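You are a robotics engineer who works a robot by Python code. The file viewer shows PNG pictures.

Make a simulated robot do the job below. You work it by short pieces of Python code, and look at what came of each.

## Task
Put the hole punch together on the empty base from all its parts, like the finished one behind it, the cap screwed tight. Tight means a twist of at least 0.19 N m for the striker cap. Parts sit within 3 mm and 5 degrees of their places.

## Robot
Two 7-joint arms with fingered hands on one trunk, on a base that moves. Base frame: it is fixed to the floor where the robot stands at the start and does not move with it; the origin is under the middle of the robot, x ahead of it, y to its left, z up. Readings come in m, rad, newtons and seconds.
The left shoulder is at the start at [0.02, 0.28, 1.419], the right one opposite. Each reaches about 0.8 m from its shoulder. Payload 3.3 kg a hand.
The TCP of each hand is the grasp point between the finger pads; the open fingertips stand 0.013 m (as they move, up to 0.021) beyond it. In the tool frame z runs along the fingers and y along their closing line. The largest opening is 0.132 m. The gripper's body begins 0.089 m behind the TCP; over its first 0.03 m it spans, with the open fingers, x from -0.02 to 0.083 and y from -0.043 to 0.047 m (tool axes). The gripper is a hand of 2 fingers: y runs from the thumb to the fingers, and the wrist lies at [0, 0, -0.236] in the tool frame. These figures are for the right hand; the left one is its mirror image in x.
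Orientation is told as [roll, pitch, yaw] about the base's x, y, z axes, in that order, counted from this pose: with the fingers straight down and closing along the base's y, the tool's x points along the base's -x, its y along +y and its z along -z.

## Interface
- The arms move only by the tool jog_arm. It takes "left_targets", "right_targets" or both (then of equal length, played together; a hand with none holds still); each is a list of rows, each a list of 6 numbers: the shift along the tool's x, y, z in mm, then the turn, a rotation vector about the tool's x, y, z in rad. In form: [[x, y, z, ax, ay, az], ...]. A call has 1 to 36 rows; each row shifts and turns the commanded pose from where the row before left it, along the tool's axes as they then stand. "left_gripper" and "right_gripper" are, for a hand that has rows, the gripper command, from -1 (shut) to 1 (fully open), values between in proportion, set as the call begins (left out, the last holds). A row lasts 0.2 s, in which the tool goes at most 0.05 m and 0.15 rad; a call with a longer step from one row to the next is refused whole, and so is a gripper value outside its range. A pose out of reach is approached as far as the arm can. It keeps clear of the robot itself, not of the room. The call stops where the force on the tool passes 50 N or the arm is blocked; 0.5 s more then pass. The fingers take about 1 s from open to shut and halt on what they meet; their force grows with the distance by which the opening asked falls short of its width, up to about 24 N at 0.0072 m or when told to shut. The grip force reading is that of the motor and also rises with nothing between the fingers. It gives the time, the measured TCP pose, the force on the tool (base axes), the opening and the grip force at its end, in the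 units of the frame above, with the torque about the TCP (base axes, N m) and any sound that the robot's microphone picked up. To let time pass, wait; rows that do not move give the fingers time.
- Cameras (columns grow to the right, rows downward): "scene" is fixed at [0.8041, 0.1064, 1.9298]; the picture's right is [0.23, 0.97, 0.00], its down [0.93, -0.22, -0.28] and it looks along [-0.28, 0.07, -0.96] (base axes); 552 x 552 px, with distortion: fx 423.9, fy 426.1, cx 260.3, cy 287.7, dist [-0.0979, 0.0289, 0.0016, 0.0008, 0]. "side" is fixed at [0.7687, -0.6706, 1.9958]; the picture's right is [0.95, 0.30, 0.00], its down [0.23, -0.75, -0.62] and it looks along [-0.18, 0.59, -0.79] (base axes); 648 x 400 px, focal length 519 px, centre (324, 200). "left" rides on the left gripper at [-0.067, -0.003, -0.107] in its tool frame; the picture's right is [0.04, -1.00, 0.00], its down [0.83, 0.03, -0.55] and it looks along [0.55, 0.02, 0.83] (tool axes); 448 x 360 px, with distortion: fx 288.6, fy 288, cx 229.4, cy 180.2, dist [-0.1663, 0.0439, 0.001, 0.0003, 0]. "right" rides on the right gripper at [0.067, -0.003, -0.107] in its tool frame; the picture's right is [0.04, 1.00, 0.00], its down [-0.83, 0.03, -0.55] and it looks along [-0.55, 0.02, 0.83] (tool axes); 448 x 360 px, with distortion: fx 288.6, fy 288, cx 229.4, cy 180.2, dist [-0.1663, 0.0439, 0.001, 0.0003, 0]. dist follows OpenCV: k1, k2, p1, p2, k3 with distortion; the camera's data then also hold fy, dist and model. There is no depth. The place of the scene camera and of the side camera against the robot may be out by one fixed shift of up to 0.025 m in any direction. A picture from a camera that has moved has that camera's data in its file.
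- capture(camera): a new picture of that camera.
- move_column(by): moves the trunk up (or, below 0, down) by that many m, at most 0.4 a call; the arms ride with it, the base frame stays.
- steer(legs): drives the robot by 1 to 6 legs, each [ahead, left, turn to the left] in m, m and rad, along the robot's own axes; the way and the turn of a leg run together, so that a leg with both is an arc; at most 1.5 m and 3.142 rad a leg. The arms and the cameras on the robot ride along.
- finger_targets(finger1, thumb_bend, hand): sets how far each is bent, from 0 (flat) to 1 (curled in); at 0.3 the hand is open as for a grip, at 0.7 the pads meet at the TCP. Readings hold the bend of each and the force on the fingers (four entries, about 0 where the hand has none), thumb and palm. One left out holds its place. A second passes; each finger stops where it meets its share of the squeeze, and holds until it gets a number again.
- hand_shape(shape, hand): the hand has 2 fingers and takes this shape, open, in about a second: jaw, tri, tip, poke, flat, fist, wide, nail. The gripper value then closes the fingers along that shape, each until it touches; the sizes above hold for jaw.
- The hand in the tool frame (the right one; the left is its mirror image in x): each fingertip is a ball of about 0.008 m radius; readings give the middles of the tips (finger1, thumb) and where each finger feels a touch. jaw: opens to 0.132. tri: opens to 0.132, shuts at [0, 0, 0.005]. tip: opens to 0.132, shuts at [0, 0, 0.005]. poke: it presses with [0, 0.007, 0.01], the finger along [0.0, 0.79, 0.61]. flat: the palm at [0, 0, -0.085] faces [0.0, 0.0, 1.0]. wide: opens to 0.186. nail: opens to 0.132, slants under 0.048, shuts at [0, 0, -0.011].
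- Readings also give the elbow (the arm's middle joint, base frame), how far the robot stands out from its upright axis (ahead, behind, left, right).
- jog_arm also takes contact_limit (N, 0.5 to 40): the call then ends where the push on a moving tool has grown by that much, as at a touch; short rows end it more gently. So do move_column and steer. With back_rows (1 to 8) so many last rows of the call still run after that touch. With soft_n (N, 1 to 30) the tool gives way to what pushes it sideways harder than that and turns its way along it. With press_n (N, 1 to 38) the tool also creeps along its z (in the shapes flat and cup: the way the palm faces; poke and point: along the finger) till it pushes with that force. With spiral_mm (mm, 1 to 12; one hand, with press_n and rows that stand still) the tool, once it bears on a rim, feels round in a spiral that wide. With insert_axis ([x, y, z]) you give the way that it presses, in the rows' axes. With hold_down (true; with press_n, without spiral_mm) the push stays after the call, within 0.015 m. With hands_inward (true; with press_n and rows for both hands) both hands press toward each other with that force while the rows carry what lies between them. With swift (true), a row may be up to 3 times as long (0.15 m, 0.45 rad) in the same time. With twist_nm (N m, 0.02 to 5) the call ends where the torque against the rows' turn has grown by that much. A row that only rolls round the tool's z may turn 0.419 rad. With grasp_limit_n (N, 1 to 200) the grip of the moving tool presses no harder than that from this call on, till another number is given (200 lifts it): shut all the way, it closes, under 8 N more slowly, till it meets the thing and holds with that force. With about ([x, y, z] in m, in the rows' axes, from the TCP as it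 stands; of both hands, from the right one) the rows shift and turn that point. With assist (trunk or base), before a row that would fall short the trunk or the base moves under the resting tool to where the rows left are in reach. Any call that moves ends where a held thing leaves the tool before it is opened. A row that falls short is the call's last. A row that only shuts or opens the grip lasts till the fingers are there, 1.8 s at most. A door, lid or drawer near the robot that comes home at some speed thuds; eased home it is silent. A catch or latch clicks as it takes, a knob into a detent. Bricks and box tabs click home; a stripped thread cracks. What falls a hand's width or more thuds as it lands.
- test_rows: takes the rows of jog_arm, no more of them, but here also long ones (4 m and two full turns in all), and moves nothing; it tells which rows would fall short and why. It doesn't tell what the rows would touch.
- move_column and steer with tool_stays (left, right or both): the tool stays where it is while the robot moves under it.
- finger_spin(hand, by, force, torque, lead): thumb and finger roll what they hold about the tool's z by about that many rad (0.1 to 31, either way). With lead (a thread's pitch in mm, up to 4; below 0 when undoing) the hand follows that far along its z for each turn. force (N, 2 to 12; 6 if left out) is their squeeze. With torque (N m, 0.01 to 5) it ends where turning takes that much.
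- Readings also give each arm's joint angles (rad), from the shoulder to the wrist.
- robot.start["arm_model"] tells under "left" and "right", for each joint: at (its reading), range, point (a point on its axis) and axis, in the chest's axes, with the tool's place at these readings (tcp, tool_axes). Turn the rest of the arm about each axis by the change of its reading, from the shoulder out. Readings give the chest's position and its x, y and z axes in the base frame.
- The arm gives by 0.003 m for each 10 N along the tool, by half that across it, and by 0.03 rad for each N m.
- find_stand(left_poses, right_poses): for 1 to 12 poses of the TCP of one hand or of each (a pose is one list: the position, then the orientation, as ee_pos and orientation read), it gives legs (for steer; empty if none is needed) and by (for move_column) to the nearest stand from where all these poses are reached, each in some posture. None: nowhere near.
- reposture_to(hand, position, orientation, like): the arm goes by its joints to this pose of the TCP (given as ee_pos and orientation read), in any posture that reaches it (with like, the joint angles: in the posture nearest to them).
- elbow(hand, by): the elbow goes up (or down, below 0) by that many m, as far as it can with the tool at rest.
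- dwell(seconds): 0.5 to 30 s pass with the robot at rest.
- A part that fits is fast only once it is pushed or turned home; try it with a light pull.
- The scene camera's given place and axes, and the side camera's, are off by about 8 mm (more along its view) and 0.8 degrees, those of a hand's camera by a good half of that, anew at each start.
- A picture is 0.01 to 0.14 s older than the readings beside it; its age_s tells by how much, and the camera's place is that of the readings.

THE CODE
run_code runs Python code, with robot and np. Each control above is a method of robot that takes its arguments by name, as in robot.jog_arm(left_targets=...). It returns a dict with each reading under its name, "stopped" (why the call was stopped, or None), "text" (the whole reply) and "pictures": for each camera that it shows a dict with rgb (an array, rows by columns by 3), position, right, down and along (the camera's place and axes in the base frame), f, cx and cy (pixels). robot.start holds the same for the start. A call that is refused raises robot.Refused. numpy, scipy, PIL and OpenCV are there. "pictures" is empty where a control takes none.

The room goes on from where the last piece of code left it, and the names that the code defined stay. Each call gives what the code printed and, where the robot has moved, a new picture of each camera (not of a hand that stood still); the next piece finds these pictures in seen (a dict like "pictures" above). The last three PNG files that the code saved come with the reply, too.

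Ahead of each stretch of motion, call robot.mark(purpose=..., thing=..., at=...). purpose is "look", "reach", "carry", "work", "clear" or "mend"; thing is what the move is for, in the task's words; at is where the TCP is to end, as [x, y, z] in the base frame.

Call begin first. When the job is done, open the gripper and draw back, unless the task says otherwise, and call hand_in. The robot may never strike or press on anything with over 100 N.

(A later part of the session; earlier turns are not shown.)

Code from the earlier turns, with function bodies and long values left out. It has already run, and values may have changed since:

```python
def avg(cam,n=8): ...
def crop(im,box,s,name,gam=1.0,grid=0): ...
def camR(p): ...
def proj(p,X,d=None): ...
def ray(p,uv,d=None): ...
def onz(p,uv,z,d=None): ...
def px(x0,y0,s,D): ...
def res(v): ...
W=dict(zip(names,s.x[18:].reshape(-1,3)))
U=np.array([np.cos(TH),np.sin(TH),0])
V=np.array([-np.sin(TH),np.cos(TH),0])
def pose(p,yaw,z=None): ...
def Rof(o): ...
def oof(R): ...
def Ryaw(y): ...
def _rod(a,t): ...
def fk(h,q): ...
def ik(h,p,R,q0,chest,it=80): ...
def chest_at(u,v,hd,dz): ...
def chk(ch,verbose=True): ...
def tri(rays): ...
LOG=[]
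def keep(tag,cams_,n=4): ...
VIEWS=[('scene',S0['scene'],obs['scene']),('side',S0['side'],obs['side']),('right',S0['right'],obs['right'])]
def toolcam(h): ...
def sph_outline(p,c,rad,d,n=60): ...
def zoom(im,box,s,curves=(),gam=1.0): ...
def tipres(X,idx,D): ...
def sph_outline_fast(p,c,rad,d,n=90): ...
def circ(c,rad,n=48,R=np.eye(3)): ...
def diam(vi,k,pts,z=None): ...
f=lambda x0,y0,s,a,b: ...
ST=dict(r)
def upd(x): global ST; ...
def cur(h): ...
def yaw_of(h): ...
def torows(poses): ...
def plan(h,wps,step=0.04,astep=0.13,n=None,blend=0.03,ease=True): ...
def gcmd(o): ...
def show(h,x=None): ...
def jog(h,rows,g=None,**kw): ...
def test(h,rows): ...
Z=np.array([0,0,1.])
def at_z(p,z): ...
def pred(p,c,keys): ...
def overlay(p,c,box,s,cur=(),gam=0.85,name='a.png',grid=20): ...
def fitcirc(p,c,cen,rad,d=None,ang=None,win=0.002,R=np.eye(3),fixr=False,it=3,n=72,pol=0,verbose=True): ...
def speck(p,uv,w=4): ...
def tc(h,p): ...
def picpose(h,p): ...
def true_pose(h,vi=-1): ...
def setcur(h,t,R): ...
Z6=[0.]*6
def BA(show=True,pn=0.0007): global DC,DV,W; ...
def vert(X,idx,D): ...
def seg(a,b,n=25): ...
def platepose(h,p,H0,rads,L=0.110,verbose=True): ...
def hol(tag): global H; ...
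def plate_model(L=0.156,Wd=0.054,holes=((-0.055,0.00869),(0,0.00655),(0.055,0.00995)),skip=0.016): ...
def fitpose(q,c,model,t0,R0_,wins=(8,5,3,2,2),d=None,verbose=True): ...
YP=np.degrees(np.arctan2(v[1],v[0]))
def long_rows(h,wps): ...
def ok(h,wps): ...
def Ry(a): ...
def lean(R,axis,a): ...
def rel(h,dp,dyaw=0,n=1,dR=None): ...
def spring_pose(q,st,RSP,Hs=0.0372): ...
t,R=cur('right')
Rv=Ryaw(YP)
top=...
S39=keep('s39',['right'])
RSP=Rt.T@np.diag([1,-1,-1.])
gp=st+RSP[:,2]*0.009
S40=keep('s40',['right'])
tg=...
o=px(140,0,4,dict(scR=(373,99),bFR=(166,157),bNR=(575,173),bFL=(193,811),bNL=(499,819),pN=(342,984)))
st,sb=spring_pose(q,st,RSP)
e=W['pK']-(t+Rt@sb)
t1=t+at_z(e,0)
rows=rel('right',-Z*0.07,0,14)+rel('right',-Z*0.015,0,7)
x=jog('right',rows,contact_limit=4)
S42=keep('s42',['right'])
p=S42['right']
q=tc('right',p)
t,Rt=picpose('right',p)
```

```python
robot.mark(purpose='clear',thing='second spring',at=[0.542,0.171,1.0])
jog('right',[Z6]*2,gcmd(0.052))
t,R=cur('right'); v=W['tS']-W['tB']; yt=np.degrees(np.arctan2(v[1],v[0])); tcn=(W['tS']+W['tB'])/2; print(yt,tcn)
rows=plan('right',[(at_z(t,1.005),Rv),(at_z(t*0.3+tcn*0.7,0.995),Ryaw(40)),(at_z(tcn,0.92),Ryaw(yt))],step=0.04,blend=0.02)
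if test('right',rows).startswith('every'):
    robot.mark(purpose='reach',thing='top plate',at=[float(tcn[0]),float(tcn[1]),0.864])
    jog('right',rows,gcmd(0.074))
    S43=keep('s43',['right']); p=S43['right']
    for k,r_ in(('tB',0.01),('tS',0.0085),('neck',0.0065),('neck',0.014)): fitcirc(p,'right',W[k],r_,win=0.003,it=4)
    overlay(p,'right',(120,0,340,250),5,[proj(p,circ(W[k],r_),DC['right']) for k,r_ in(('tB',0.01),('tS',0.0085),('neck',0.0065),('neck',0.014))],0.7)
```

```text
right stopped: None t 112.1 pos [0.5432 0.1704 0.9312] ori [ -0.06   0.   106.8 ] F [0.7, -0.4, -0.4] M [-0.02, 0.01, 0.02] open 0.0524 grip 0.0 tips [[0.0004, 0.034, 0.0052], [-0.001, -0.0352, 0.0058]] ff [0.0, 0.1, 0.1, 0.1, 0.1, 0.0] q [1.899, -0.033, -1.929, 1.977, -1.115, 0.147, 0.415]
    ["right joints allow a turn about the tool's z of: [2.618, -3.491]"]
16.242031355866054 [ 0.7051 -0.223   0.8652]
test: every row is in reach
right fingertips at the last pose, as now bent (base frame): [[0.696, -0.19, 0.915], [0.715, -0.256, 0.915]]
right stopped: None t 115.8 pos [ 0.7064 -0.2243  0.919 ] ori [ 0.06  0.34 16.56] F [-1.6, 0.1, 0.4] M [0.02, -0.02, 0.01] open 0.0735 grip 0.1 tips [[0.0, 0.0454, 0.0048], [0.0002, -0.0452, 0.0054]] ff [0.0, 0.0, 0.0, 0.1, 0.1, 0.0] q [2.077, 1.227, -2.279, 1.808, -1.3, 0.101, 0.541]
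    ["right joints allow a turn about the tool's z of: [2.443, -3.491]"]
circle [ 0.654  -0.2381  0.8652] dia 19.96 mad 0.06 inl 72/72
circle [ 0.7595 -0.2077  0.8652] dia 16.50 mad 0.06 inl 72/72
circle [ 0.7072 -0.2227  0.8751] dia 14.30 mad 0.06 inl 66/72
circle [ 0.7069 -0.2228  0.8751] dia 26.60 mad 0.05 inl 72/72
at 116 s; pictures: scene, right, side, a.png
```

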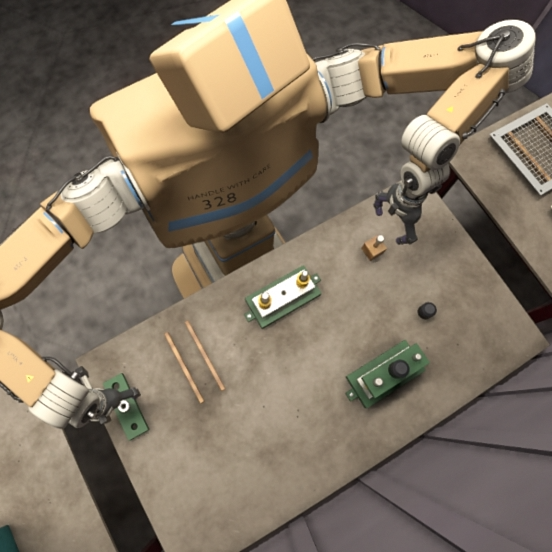

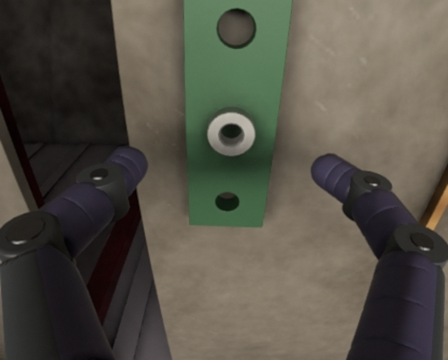

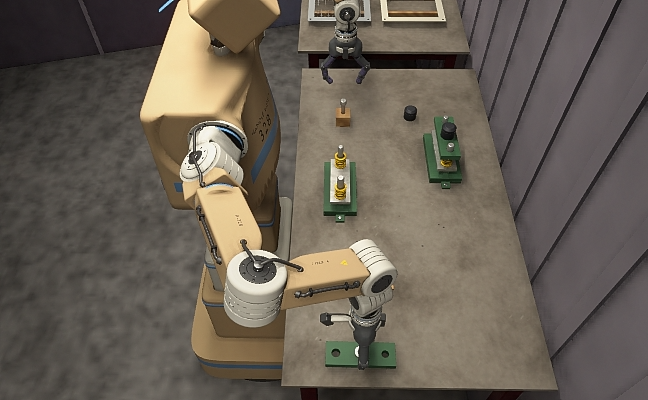

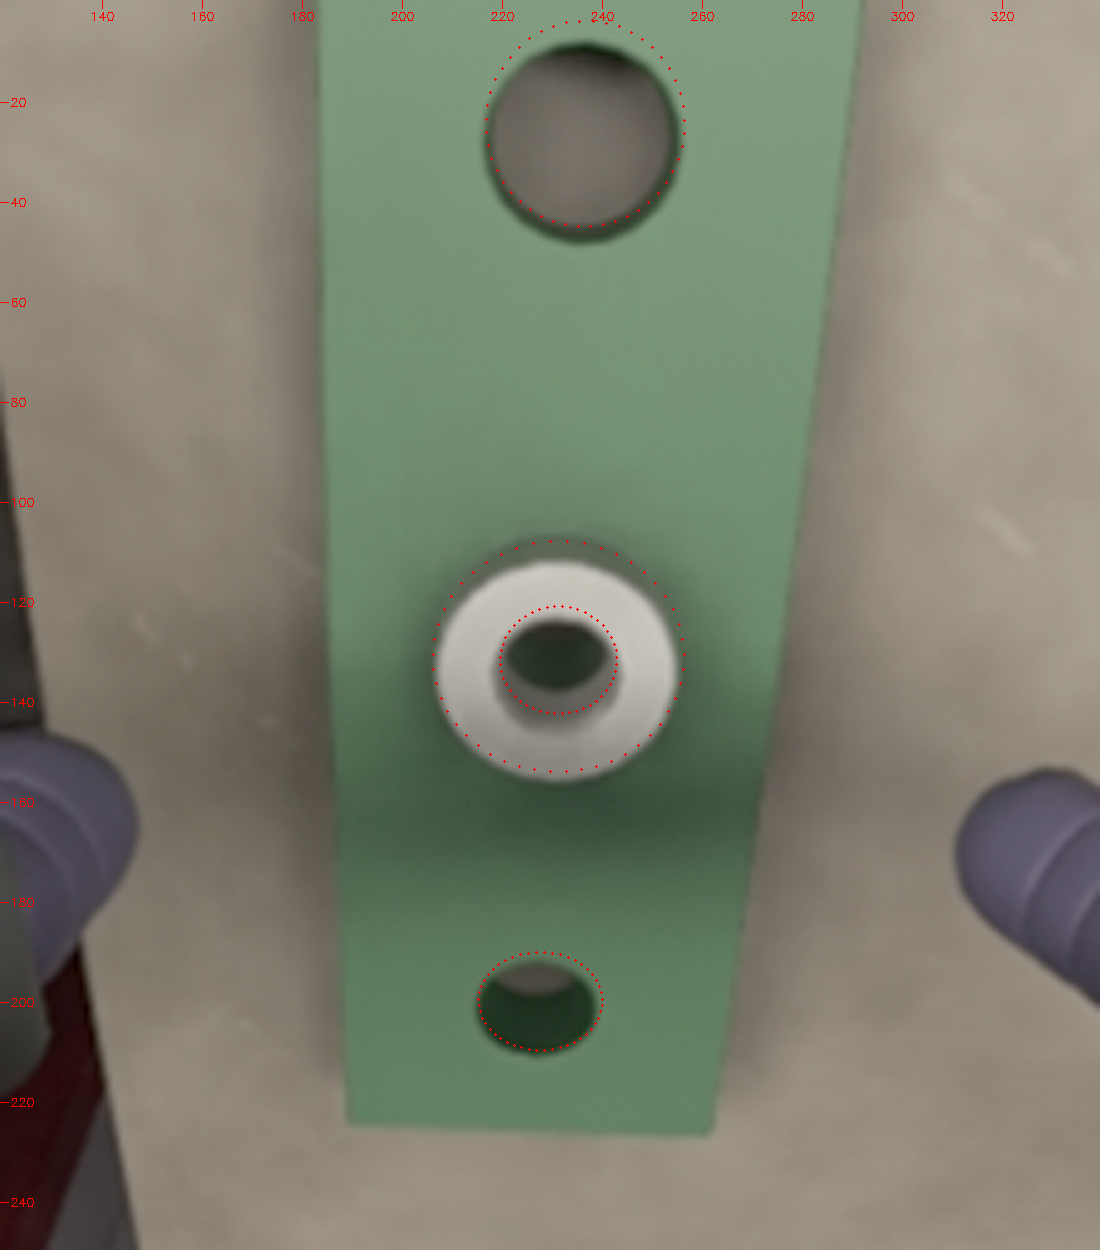

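```python
P_,N_=plate_model(holes=((-0.055,0.0083),(0.055,0.01)))
a=np.linspace(0,2*np.pi,36,endpoint=False); n_=np.c_[np.cos(a),np.sin(a),0*a]
TM=(np.vstack([P_,n_*0.0133+[0,0,-0.010]]),np.vstack([N_,n_]))
q=tc('right',p); t,Rt=picpose('right',p)
tt,RR=fitpose(q,'right',TM,Rt.T@(tcn+[0.0015,0,0]-t),np.eye(3))
setcur('right',t,Rt); cen=t+Rt@tt; yt=np.degrees(oof(Rt@RR)[2]); print(cen,yt)
Rg=Ryaw(yt)
tg=at_z(cen+Rg@np.array([-0.0004,-0.0005,0]),0.871)
jog('right',plan('right',[(tg,Rg)],step=0.016))
p=keep('s44',['right'])['right']; q=tc('right',p); t,Rt=picpose('right',p)
tt,RR=fitpose(q,'right',TM,Rt.T@(cen-t),np.eye(3))
```

```text
pose t [-1.7203  0.4836 54.7605] rot [ 0.24 -0.4   0.45] mad px 0.17 n 197
[ 0.707  -0.2228  0.8646] 16.106048726986668
right stopped: None t 117.9 pos [ 0.7086 -0.222   0.8723] ori [-0.34 -0.23 15.99] F [0.1, 0.5, 0.2] M [-0.02, 0.03, 0.0] open 0.0735 grip 0.0 tips [[0.0, 0.0454, 0.0048], [0.0002, -0.0452, 0.0054]] ff [0.0, 0.1, 0.0, 0.1, 0.0, 0.0] q [1.81, 1.213, -2.173, 1.747, -1.168, 0.0, 0.525]
    ["right joints allow a turn about the tool's z of: [2.443, -3.491]"]
pose t [ 1.7438 -1.0736  7.2903] rot [-0.22  0.35 -0.02] mad px 0.20 n 190
at 118 s; pictures: scene, right, side
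```

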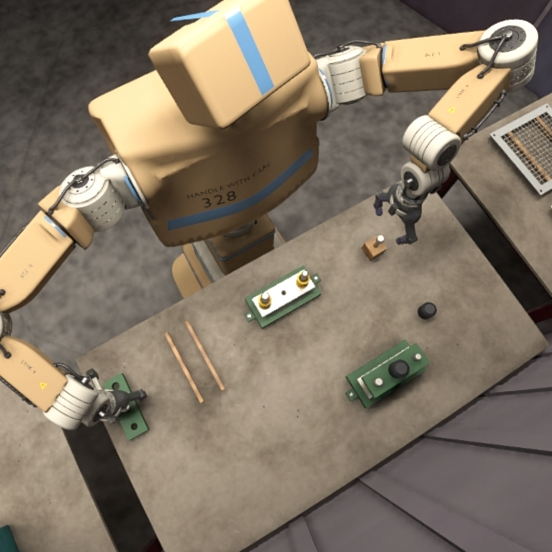

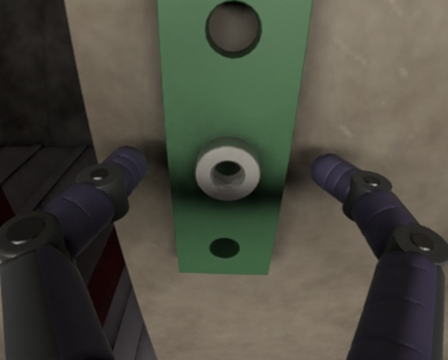

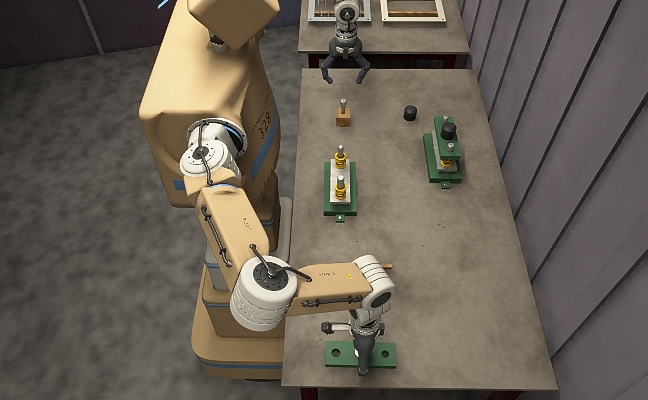

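```python
jog('right',[[1.1,-1.3,2,0,0,0]]+[[0,0,2,0,0,0]]*5,contact_limit=2.5)
x=jog('right',[Z6]*8,-1,press_n=3,grasp_limit_n=200)
q=tc('right',keep('s45',['right'])['right']); tt,RR=fitpose(q,'right',TM,[0.0005,0,-0.001],np.eye(3))
if x['right_finger_force']>15 and x['right_opening']>0.04:
    robot.mark(purpose='carry',thing='top plate',at=[0.525,0.2243,0.95])
    jog('right',[[0,0,-4,0,0,0],[0,0,-8,0,0,0],[0,0,-8,0,0,0],[0,0,-6,0,0,0]])
    q=tc('right',keep('s46',['right'])['right']); tt,RR=fitpose(q,'right',TM,tt,RR)
```

```text
right stopped: stopped in row 6 (right hand): the force on the tool changed by as much as was asked; the commanded pose now lies on the row's line, as far along as the tool got t 119.5 pos [ 0.7076 -0.2247  0.8663] ori [-0.23 -0.23 15.99] F [-0.5, -0.5, 0.6] M [0.01, 0.0, 0.01] open 0.0738 grip 0.1 tips [[0.0, 0.0454, 0.0048], [0.0002, -0.0452, 0.0054]] ff [0.3, 0.0, 0.0, 0.0, 0.0, 0.0] q [1.723, 1.215, -2.121, 1.717, -1.145, -0.019, 0.501]
    ["right joints allow a turn about the tool's z of: [2.443, -3.491]", "stopped in row 6 (right hand): the force on the tool changed by as much as was asked; the commanded pose now lies on the row's line, as far along as the tool got"]
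right stopped: None t 122.5 pos [ 0.7071 -0.2236  0.8646] ori [-0.34 -0.23 15.87] F [1.1, -2.9, 2.8] M [0.02, -0.02, 0.0] open 0.0485 grip 24.1 tips [[0.0003, 0.0318, 0.006], [0.0006, -0.0326, 0.0037]] ff [23.4, 0.0, 0.0, 0.1, 24.6, 0.0] q [1.721, 1.215, -2.119, 1.719, -1.143, -0.023, 0.504]
    ["right joints allow a turn about the tool's z of: [2.443, -3.491]"]
pose t [ 0.3911  0.5375 -0.9267] rot [-0.33  0.15 -0.03] mad px 0.20 n 196
right stopped: None t 123.9 pos [ 0.7072 -0.2248  0.8889] ori [-0.34 -0.23 15.87] F [0.2, -0.3, -10.2] M [-0.02, -0.01, 0.02] open 0.0484 grip 24.1 tips [[-0.0002, 0.0329, 0.0053], [0.0001, -0.0307, 0.004]] ff [21.8, 0.0, 0.1, 0.0, 21.8, 0.0] q [1.787, 1.241, -2.086, 1.759, -1.237, -0.005, 0.517]
    ["right joints allow a turn about the tool's z of: [2.443, -3.491]"]
pose t [ 0.5068  0.9101 -0.2531] rot [-0.15  0.05  0.  ] mad px 0.16 n 195
at 124 s; pictures: scene, right, side
```

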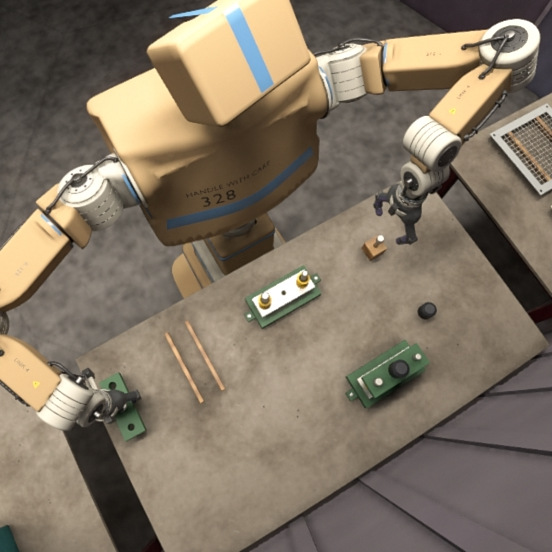

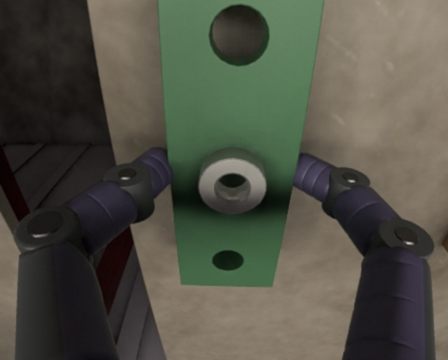

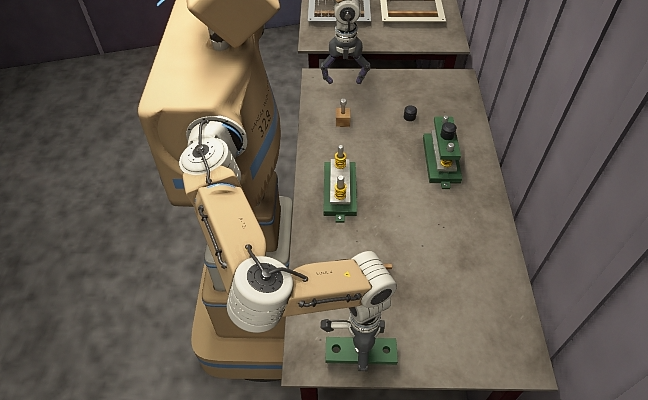

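```python
PC=(W['pN']+W['pK'])/2; v=W['pN']-W['pK']; YP=np.degrees(np.arctan2(v[1],v[0])); Rg=Ryaw(YP)
p0,R_=cur('right'); tg=at_z(PC-Rg@tt,1.004)
rows=plan('right',[(p0+Z*0.02+V*0.005,R_),(at_z(p0*0.4+tg*0.6,1.008),Ryaw(75)),(tg,Rg)],step=0.02,astep=0.08,blend=0.05)
print(len(rows))
if test('right',rows).startswith('every'):
    jog('right',rows)
    S47=keep('s47',['right']); p=S47['right']; q=tc('right',p); tt,RR=fitpose(q,'right',TM,tt,RR)
    overlay(p,'right',(0,0,448,360),3,[proj(p,circ(W['pN'],0.0055),DC['right']),proj(p,circ(W['pK'],0.0072),DC['right'])]+[proj(p,circ(W[k],0.003,12),DC['right']) for k in('d1','d3','d6','d7','d8','punch','cap')],0.8)
```

```text
27
test: every row is in reach
right fingertips at the last pose, as now bent (base frame): [[0.493, 0.216, 0.998], [0.555, 0.235, 0.999]]
right stopped: None t 130.3 pos [0.5248 0.2259 1.0031] ori [  0.11   0.11 106.68] F [-0.4, 0.0, -9.7] M [0.02, 0.03, -0.01] open 0.0474 grip 24.0 tips [[-0.0002, 0.0329, 0.0053], [0.0001, -0.0307, 0.004]] ff [21.8, 0.0, 0.0, 0.0, 21.8, 0.0] q [2.075, -0.178, -1.808, 1.803, -1.14, 0.393, 0.438]
    ["right joints allow a turn about the tool's z of: [2.618, -1.745]"]
pose t [0.1881 1.0085 0.6089] rot [ 0.39  0.25 -0.01] mad px 0.12 n 196
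at 130 s; pictures: scene, right, side, a.png
```

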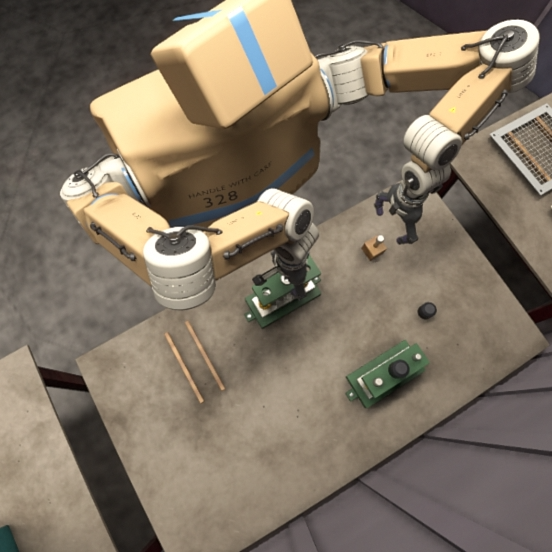

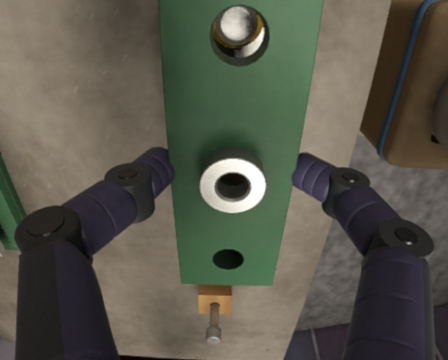

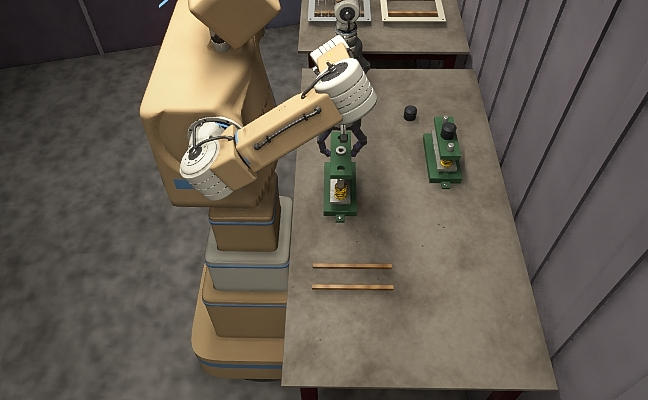

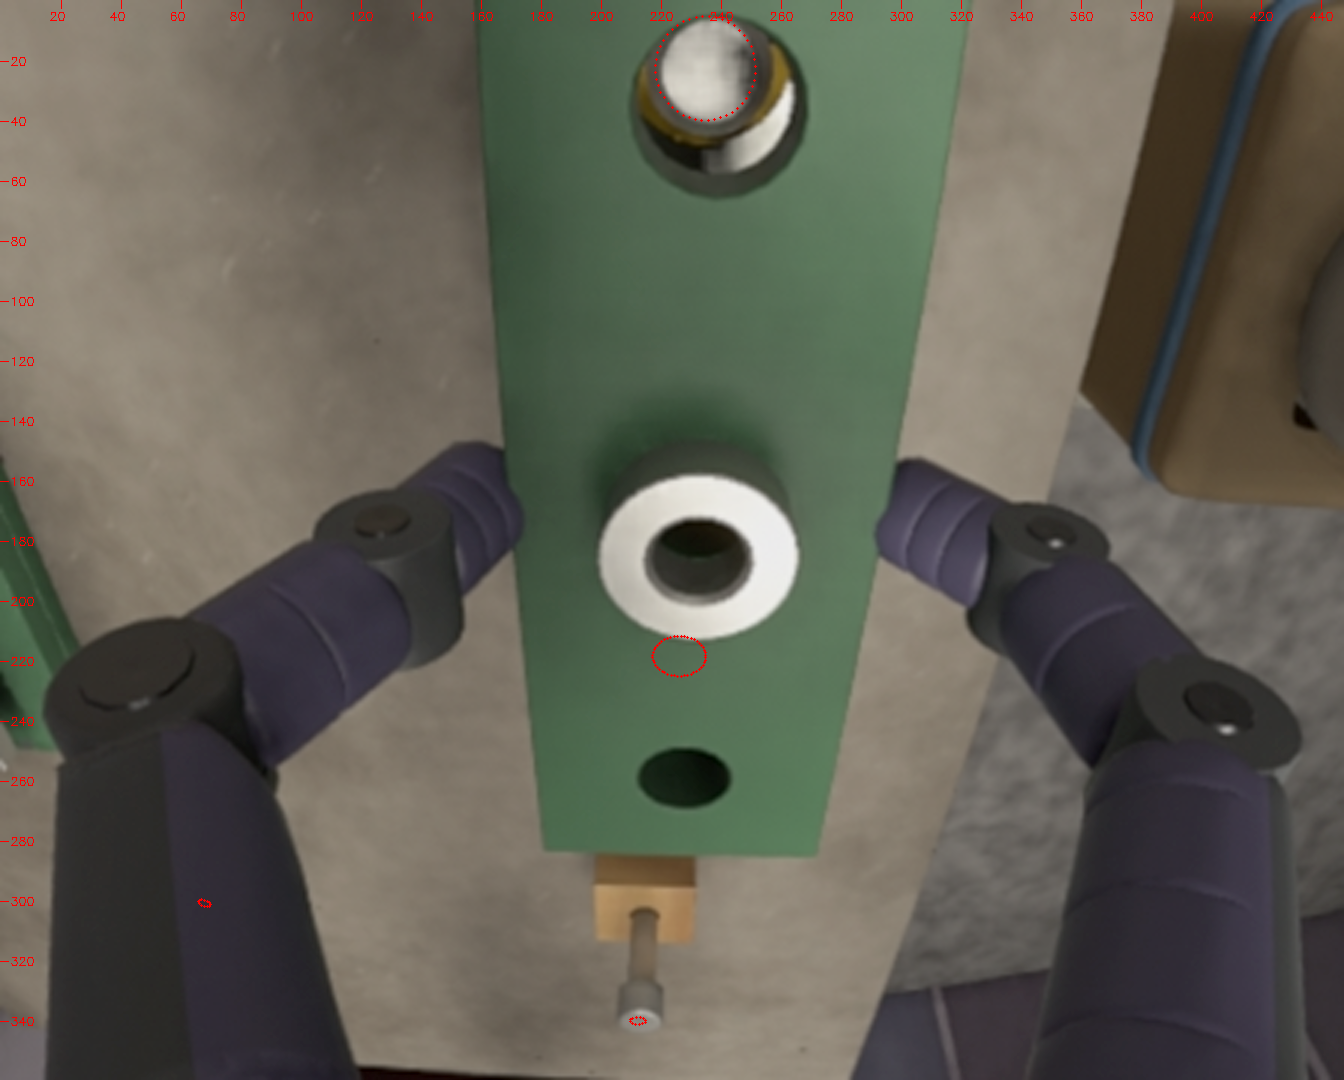

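```python
c1,_=fitcirc(p,'right',W['pK'],0.0071,win=0.001,pol=-1)
o={'pK':proj(p,c1,DC['right'])[0]}; o.update(px(0,0,3,dict(punch=(640,1021),k2=(594,884),k1=(695,886),k3=(597,940))))
VIEWS.append(('right',p,o)); BA(['pN','pK','punch','k1','k2'])
t,Rt=true_pose('right'); print(t,np.degrees(oof(Rt)))
tt,RR=fitpose(q,'right',TM,tt,RR,wins=(2,2))
E=[]
for x_,k2 in((0.055,'pK'),(-0.055,'pN')):
    e=W[k2]-(t+Rt@(tt+RR@np.array([x_,0,0.015]))); E.append(e); print(k2,'error u,v,z',e@U*1000,e@V*1000,e[2]*1000)
em=np.mean(E,0); dy=np.degrees((E[0]-E[1])@U/0.11); print(dy,'plate tilt',np.degrees((Rt@RR)[2,:2]))
setcur('right',t,Rt)
jog('right',rel('right',em+Z*0.0035,dy,4))
S48=keep('s48',['right']); p=S48['right']; q=tc('right',p); t,Rt=picpose('right',p)
tt,RR=fitpose(q,'right',TM,tt,RR,wins=(3,2,2))
c1,_=fitcirc(q,'right',Rt.T@(W['pK']-t),0.0071,win=0.0015,pol=-1)
hb=tt+RR@np.array([0.055,0,0.015]); print('post - hole bottom (tool)',(c1-hb)*1000)
```

```text
circle [0.54   0.1715 0.9711] dia 13.86 mad 0.09 inl 63/72
cost 118.7
right [ 0.2511 -0.4979  3.0409 -2.1362 -2.4463  1.1267] sd [0.4 0.5 0.6 1.  1.2 1.2]
left [ 3.9038  2.581  -6.217   0.8863 -5.2999 -1.8175] sd [0.5 0.6 0.6 1.8 1.7 1.6]
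view dev [[-0.7, 0.4, 0.6, -0.6, -1.2, 0.6], [-0.1, -0.1, -0.6, 0.4, -0.1, -0.6], [-0.5, -0.1, -0.3, -0.2, -0.4, 0.3]]
pK [0.5407 0.1714 0.9711] [0.3 0.4 0.7] [0.1, 0.2, 0.2, 0.0]
pN [0.5091 0.277  0.9711] [0.3 0.4 0.7] [0.0, 0.1, 0.3, 0.1, 0.1, 0.2]
punch [0.4539 0.4954 0.9385] [0.5 0.5 0.8] [0.1, 0.1, 0.1, 0.1, 0.2, 0.1]
k1 [0.4392 0.4681 0.8888] [0.6 0.5 0.8] [0.4, 0.3, 0.4, 0.3, 0.6]
k2 [0.4814 0.4802 0.889 ] [0.5 0.5 0.8] [0.3, 0.5, 0.4, 0.1, 0.2, 0.2]
[0.5246 0.2267 1.0032] [  0.1947   0.0421 106.737 ]
pose t [0.288  0.955  0.5416] rot [ 0.39  0.25 -0.01] mad px 0.12 n 196
pK error u,v,z 0.3394315835328949 -2.144921144580524 -16.901508974356272
pN error u,v,z 0.4924744234608882 -1.940557034030238 -16.319896456153504
-0.0797155346597296 plate tilt [ 0.2923 -0.1958]
right stopped: None t 131.5 pos [0.5258 0.2232 0.9897] ori [  0.11   0.11 106.68] F [-1.2, -0.4, -11.4] M [0.0, -0.02, -0.01] open 0.0474 grip 24.3 tips [[-0.0002, 0.0329, 0.0053], [0.0001, -0.0307, 0.004]] ff [21.9, 0.0, 0.0, 0.0, 21.8, 0.0] q [2.044, -0.182, -1.831, 1.81, -1.129, 0.354, 0.443]
    ["right joints allow a turn about the tool's z of: [2.618, -1.571]"]
pose t [0.4441 0.9627 0.4596] rot [ 0.43  0.05 -0.01] mad px 0.13 n 196
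circle [0.0554 0.0004 0.0195] dia 14.14 mad 0.05 inl 72/72
post - hole bottom (tool) [-0.0136 -0.4404  4.1243]
at 131 s; pictures: scene, right, side
```

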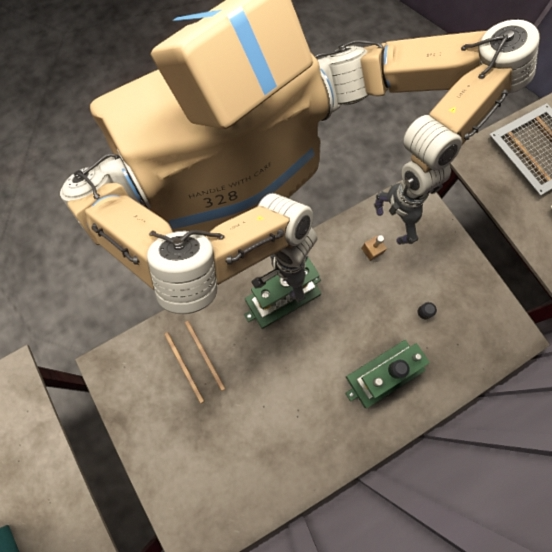

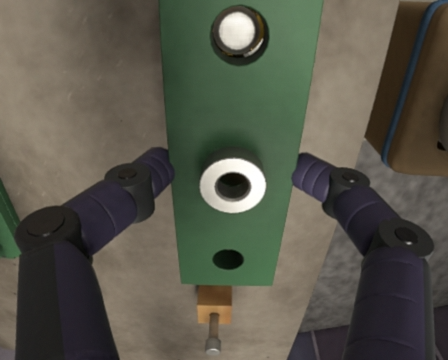

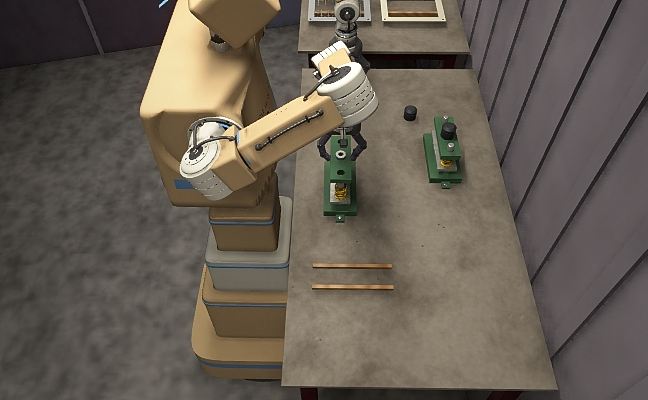

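```python
rows=rel('right',-Z*0.021,0,7); rows[0][1]-=0.3
x=jog('right',rows,contact_limit=8)
p=keep('s49',['right'])['right']; q=tc('right',p); t,Rt=picpose('right',p)
tt,RR=fitpose(q,'right',TM,tt,RR); F=np.array(ST['right_contact_force']); print('F u,v',F@U,F@V,'plate tilt',np.degrees((Rt@RR)[2,:2]),'top z',(t+Rt@tt)[2])
```

```text
right stopped: None t 133.2 pos [0.5266 0.224  0.9678] ori [  0.11   0.11 106.68] F [-1.3, -0.4, -10.3] M [0.0, -0.01, 0.02] open 0.0474 grip 24.3 tips [[-0.0002, 0.0329, 0.0053], [0.0001, -0.0307, 0.004]] ff [22.2, 0.0, 0.1, 0.0, 21.5, 0.1] q [1.993, -0.195, -1.871, 1.801, -1.112, 0.302, 0.436]
    ["right joints allow a turn about the tool's z of: [2.618, -1.396]"]
pose t [0.2314 0.9992 0.8119] rot [ 0.41 -0.01  0.05] mad px 0.17 n 196
F u,v -1.3601134512387942 -0.00956032213350043 plate tilt [ 0.0557 -0.2835] top z 0.968221723106285
at 133 s; pictures: scene, right, side
```

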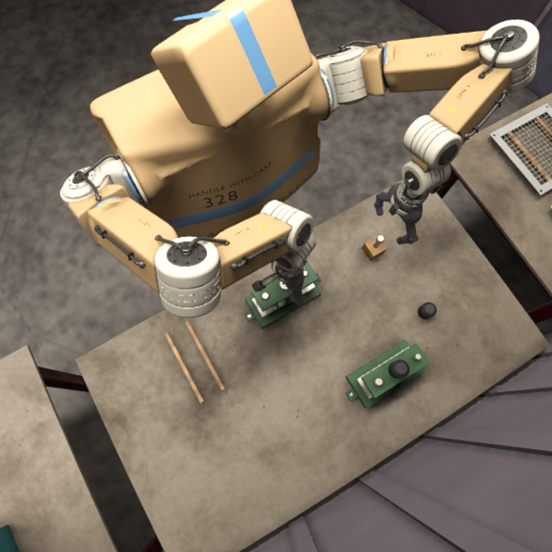

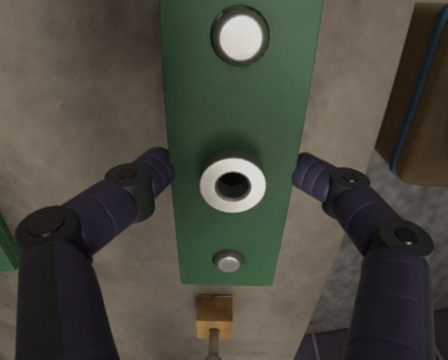

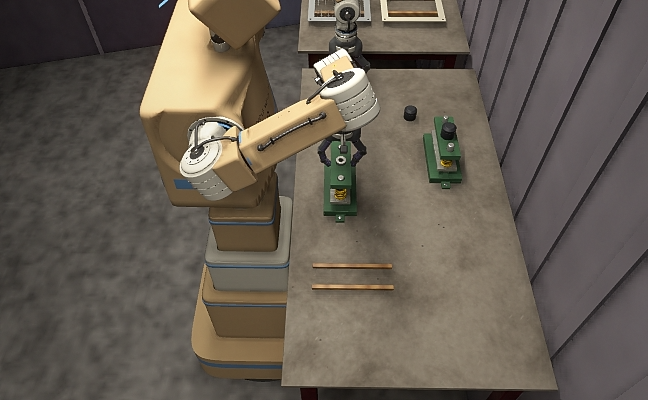

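```python
rows=rel('right',-Z*0.012-U*0.0003,0,3)+rel('right',-Z*0.012,0,6)
x=jog('right',rows,contact_limit=11)
p=keep('s50',['right'])['right']; q=tc('right',p); t,Rt=picpose('right',p)
tt,RR=fitpose(q,'right',TM,tt,RR); F=np.array(ST['right_contact_force']); print('F u,v',F@U,F@V,'plate tilt',np.degrees((Rt@RR)[2,:2]),'top z',(t+Rt@tt)[2])
```

```text
right stopped: stopped in row 9 (right hand): the force on the tool changed by as much as was asked; the commanded pose now lies on the row's line, as far along as the tool got t 135.6 pos [0.5264 0.2242 0.9515] ori [  0.17   0.23 106.68] F [0.1, -1.0, -6.4] M [-0.02, 0.02, -0.02] open 0.0482 grip 24.2 tips [[-0.0002, 0.0329, 0.0053], [0.0001, -0.0307, 0.004]] ff [22.7, 0.0, 0.0, 0.0, 23.2, 0.0] q [1.953, -0.209, -1.901, 1.789, -1.1, 0.264, 0.433]
    ["right joints allow a turn about the tool's z of: [2.618, -1.222]", "stopped in row 9 (right hand): the force on the tool changed by as much as was asked; the commanded pose now lies on the row's line, as far along as the tool got"]
pose t [0.1059 1.1426 0.7933] rot [ 0.19 -0.08  0.05] mad px 0.20 n 185
F u,v -0.19157827036518044 -0.9865585468302861 plate tilt [0.0365 0.0535] top z 0.9497873558140609
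at 136 s; pictures: scene, right, side
```

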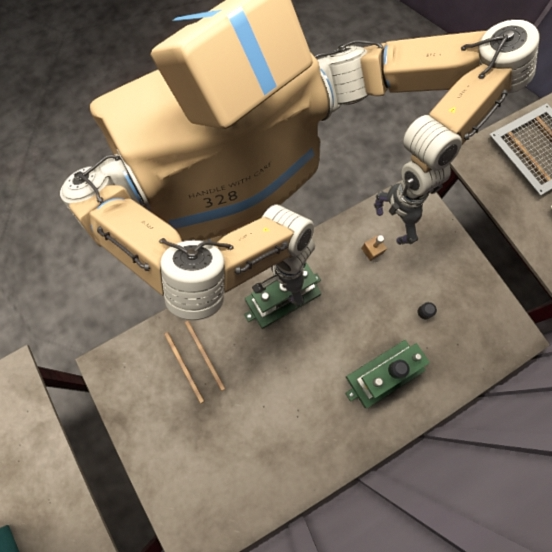

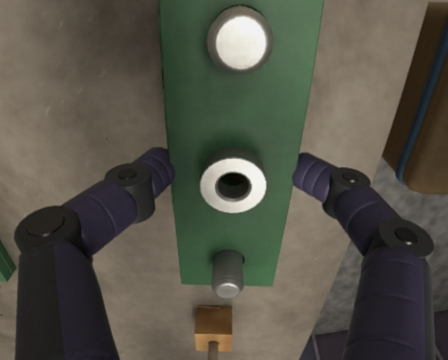

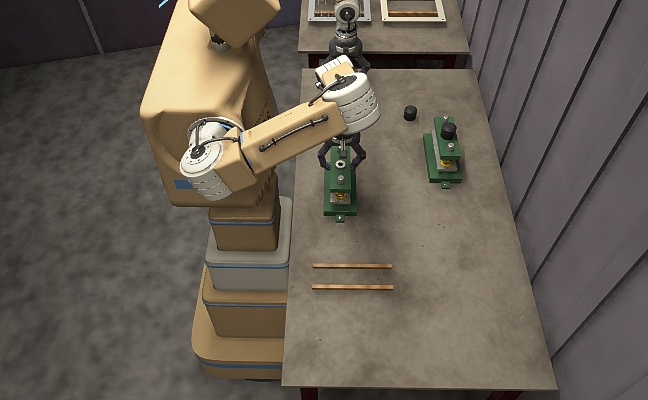

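```python
robot.mark(purpose='clear',thing='top plate',at=[float(x_) for x_ in U*0.585-V*0.17+Z*1.06])
jog('right',[[0,0,0.5,0,0,0],Z6],gcmd(0.08))
p=keep('s51',['right'])['right']; q=tc('right',p); t,Rt=picpose('right',p)
t5,R5=fitpose(q,'right',TM,tt,RR); print('plate tilt',np.degrees((Rt@R5)[2,:2]),'top',(t+Rt@t5))
t,R=cur('right')
rows=plan('right',[(at_z(t,1.02),R),(U*0.585-V*0.17+Z*1.06,lean(Ryaw(YP),U,10))],step=0.04,blend=0.025)
if test('right',rows).startswith('every'): jog('right',rows)
S52=keep('s52',['right'])
p=[a for a in LOG if a['tag']=='s47'][0]; d=DC['right']+DV[-1]
overlay(p,'right',(185,275,245,355),12,[proj(p,circ(W['punch']-Z*dz,0.009),d) for dz in(0,0.012)]+[(proj(p,circ(at_z(W['punch'],0.889),0.006),d),(0,255,0))],0.8)
```

```text
right stopped: None t 136.9 pos [0.526  0.2246 0.9511] ori [  0.11   0.11 106.68] F [-0.1, 0.1, 0.4] M [0.01, 0.03, -0.01] open 0.0787 grip 0.0 tips [[-0.0002, 0.0478, 0.0051], [-0.0005, -0.048, 0.0059]] ff [0.2, 0.1, 0.0, 0.0, 0.0, 0.0] q [1.95, -0.209, -1.902, 1.787, -1.1, 0.26, 0.431]
    ["right joints allow a turn about the tool's z of: [2.618, -1.222]"]
pose t [ 0.4492  1.0155 -0.4249] rot [0.11 0.04 0.01] mad px 0.25 n 185
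plate tilt [ 0.0289 -0.0057] top [0.5256 0.2258 0.9505]
test: every row is in reach
right fingertips at the last pose, as now bent (base frame): [[0.563, -0.008, 1.054], [0.655, 0.019, 1.055]]
right stopped: None t 139.8 pos [0.6086 0.0053 1.0598] ori [ -0.06  -9.91 106.68] F [1.1, 0.3, -0.1] M [0.02, 0.0, 0.03] open 0.0788 grip 0.1 tips [[-0.0002, 0.0478, 0.0051], [-0.0005, -0.048, 0.0059]] ff [0.1, 0.1, 0.0, 0.0, 0.1, 0.0] q [2.246, 0.834, -1.848, 2.311, -1.244, 0.48, -0.035]
    ["right joints allow a turn about the tool's z of: [2.967, -2.967]"]
at 140 s; pictures: scene, right, side, a.png
```

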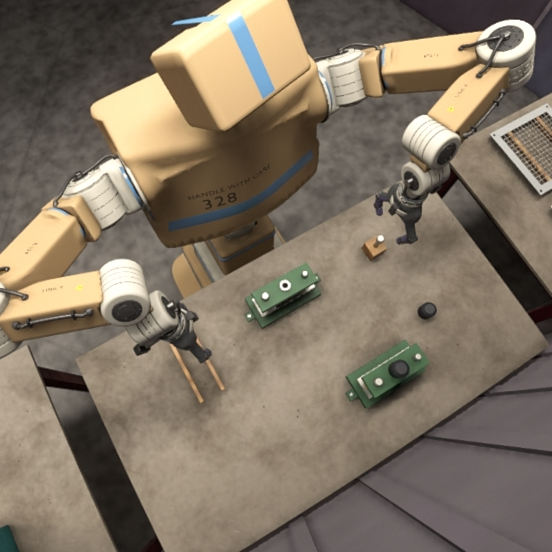

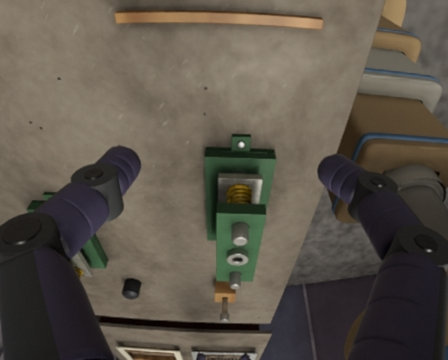

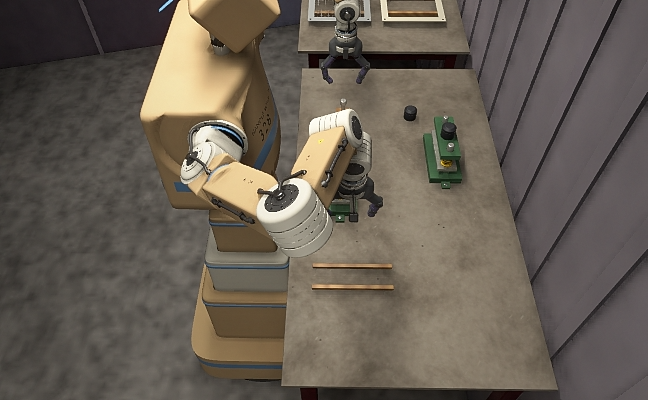

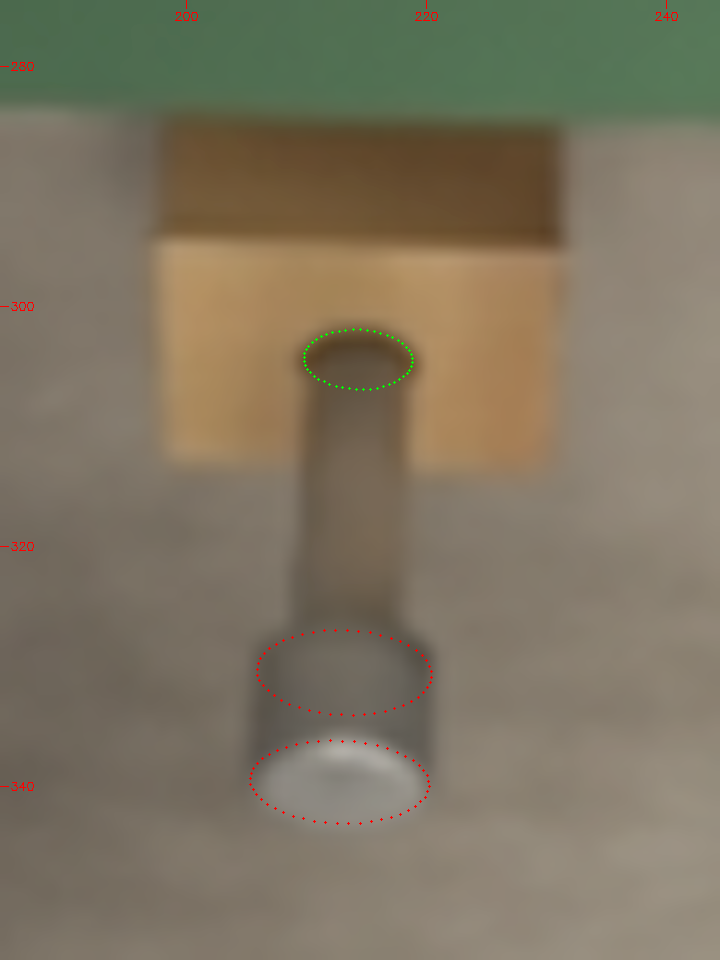

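```python
robot.mark(purpose='reach',thing='punch',at=[float(W['punch'][0]),float(W['punch'][1]),0.939])
x=upd(robot.hand_shape(shape='jaw',hand='left')); show('left',x)
Rv=Ryaw(YP)
jog('left',plan('left',[(at_z(W['punch'],0.958),Rv)],step=0.012),gcmd(0.042))
p=keep('s53',['left'])['left']; q=tc('left',p); t,Rt=picpose('left',p)
ph,r1=fitcirc(q,'left',Rt.T@(W['punch']-t),0.0085,win=0.002,pol=-1,it=4)
overlay(q,'left',(150,40,310,220),6,[proj(q,circ(ph,r1),DC['left'])],0.8)
```

```text
left stopped: None t 140.7 pos [0.455  0.4967 1.0131] ori [ -0.06  -0.17 106.63] F [0.3, 0.2, -0.1] M [0.0, 0.0, -0.04] open 0.131 grip 0.1 tips [[0.0009, 0.0736, 0.0049], [-0.0003, -0.0741, 0.0048]] ff [0.0, 0.0, 0.1, 0.0, 0.1, 0.1] q [2.272, 0.752, -2.082, 2.363, -1.216, 0.326, -0.03]
left stopped: None t 143.2 pos [0.4544 0.4957 0.9581] ori [ -0.06  -0.17 106.63] F [0.7, 0.7, 0.3] M [0.0, 0.01, 0.02] open 0.0411 grip 0.1 tips [[-0.0003, 0.0293, 0.0047], [-0.0005, -0.0294, 0.0052]] ff [0.1, 0.1, 0.1, 0.0, 0.0, 0.1] q [2.094, 0.731, -2.133, 2.351, -1.169, 0.12, -0.033]
    ["left joints allow a turn about the tool's z of: [2.967, -2.967]"]
circle [0.0004 0.0009 0.0197] dia 16.32 mad 0.09 inl 72/72
at 143 s; pictures: scene, left, side, a.png
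```

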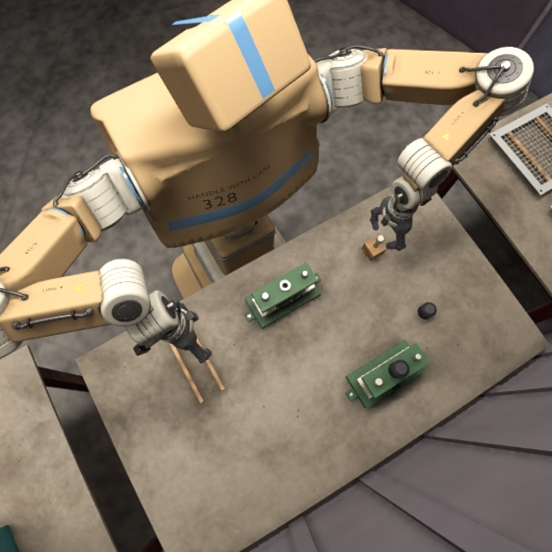

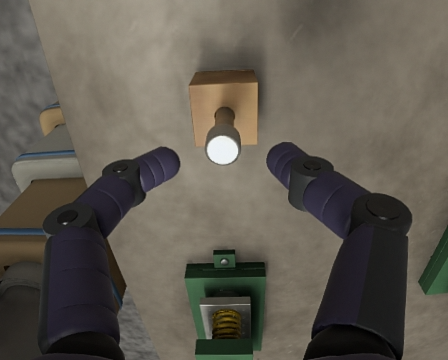

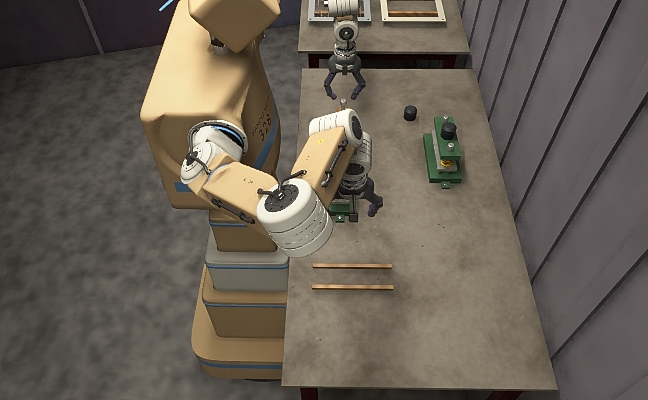

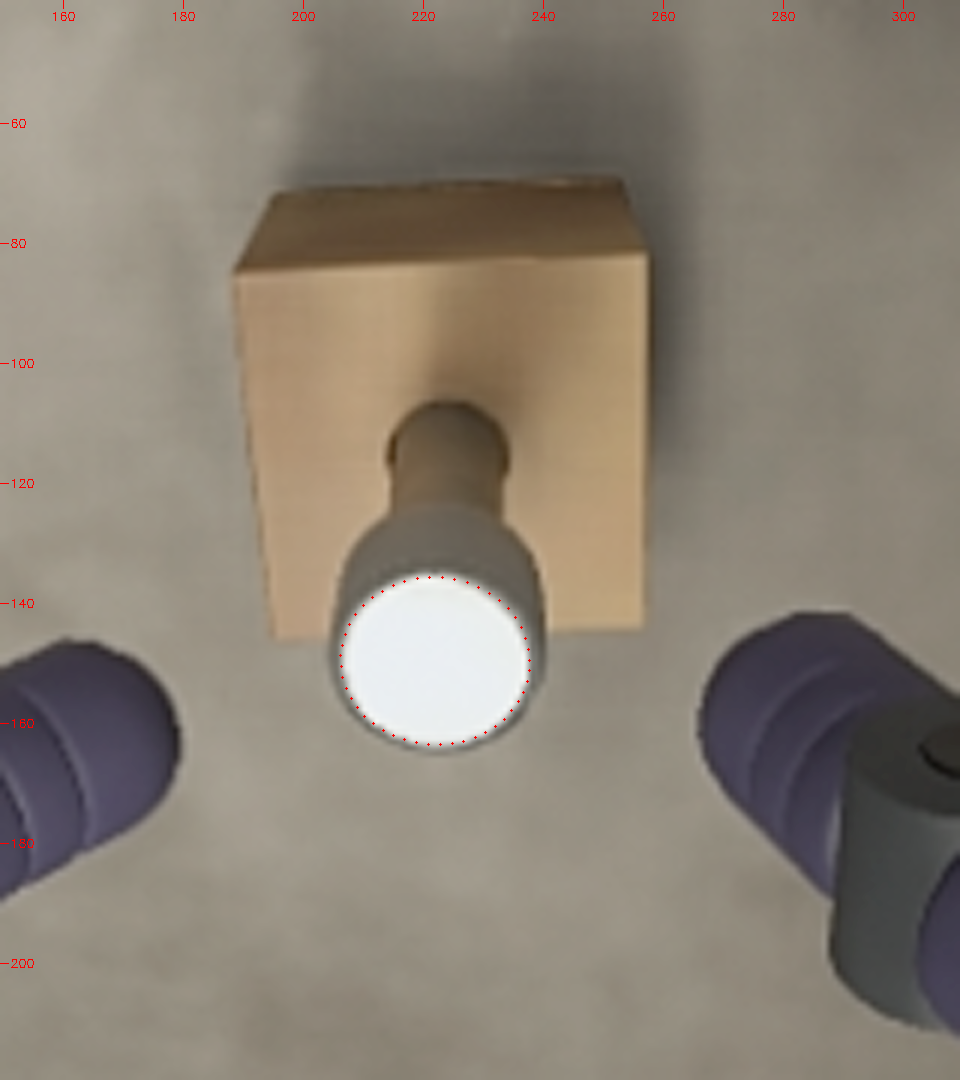

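```python
jog('left',[[0.2,0.3,8,0,0,0],[0.1,0.3,8,0,0,0],[0,0,4.3,0,0,0]])
p=keep('s54',['left'])['left']; q=tc('left',p); t,Rt=picpose('left',p)
ph,r1=fitcirc(q,'left',Rt.T@(W['punch']-t),0.0082,win=0.002,pol=-1,it=4)
x=jog('left',[[ph[0]*700,ph[1]*500,0,0,0,0]]+[Z6]*6,-1,grasp_limit_n=15)
p=keep('s55',['left'])['left']; q=tc('left',p); ph,r1=fitcirc(q,'left',ph,0.0082,win=0.002,pol=-1,it=4)
if 0.009<x['left_opening']<0.019:
    robot.mark(purpose='carry',thing='punch',at=[0.525,0.2243,0.974])
    jog('left',rel('left',Z*0.05,0,6),contact_limit=8)
    S56=keep('s56',['left','right','side']); q=tc('left',S56['left'])
    overlay(q,'left',(150,40,310,220),6,[],0.8)
    overlay(S56['right'],'right',(195,270,255,360),10,[],0.8,'b.png')
```

```text
left stopped: None t 144.1 pos [0.4519 0.4948 0.9378] ori [ -0.06  -0.17 106.63] F [0.3, 0.2, 0.3] M [0.0, 0.02, 0.0] open 0.0414 grip 0.0 tips [[-0.0003, 0.0293, 0.0047], [-0.0005, -0.0294, 0.0052]] ff [0.1, 0.0, 0.0, 0.0, 0.1, 0.0] q [2.028, 0.721, -2.15, 2.337, -1.15, 0.049, -0.04]
    ["left joints allow a turn about the tool's z of: [2.967, -2.967]"]
circle [-0.0006 -0.0002 -0.0008] dia 16.24 mad 0.12 inl 66/72
left stopped: None t 146.9 pos [0.4527 0.4951 0.9384] ori [ -0.06  -0.17 106.63] F [0.0, 0.0, 0.0] M [0.01, 0.01, -0.01] open 0.0153 grip 7.2 tips [[-0.0002, 0.016, 0.005], [0.0002, -0.0144, 0.0043]] ff [6.2, 0.0, 0.0, 0.0, 6.3, 0.0] q [2.03, 0.723, -2.15, 2.337, -1.15, 0.049, -0.044]
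    ["left joints allow a turn about the tool's z of: [2.967, -2.967]"]
circle [-0.0009  0.0016 -0.0008] dia 16.35 mad 0.11 inl 67/72
left stopped: None t 149.2 pos [0.4526 0.4941 0.9867] ori [ -0.06  -0.17 106.63] F [1.1, -0.1, -1.7] M [-0.01, -0.01, -0.03] open 0.0147 grip 15.2 tips [[-0.0003, 0.0152, 0.0052], [-0.0002, -0.0144, 0.0041]] ff [12.8, 0.0, 0.1, 0.0, 12.8, 0.1] q [2.194, 0.744, -2.1, 2.374, -1.196, 0.232, -0.016]
    ["left joints allow a turn about the tool's z of: [2.967, -2.967]"]
at 149 s; pictures: scene, left, side, a.png, b.png
```

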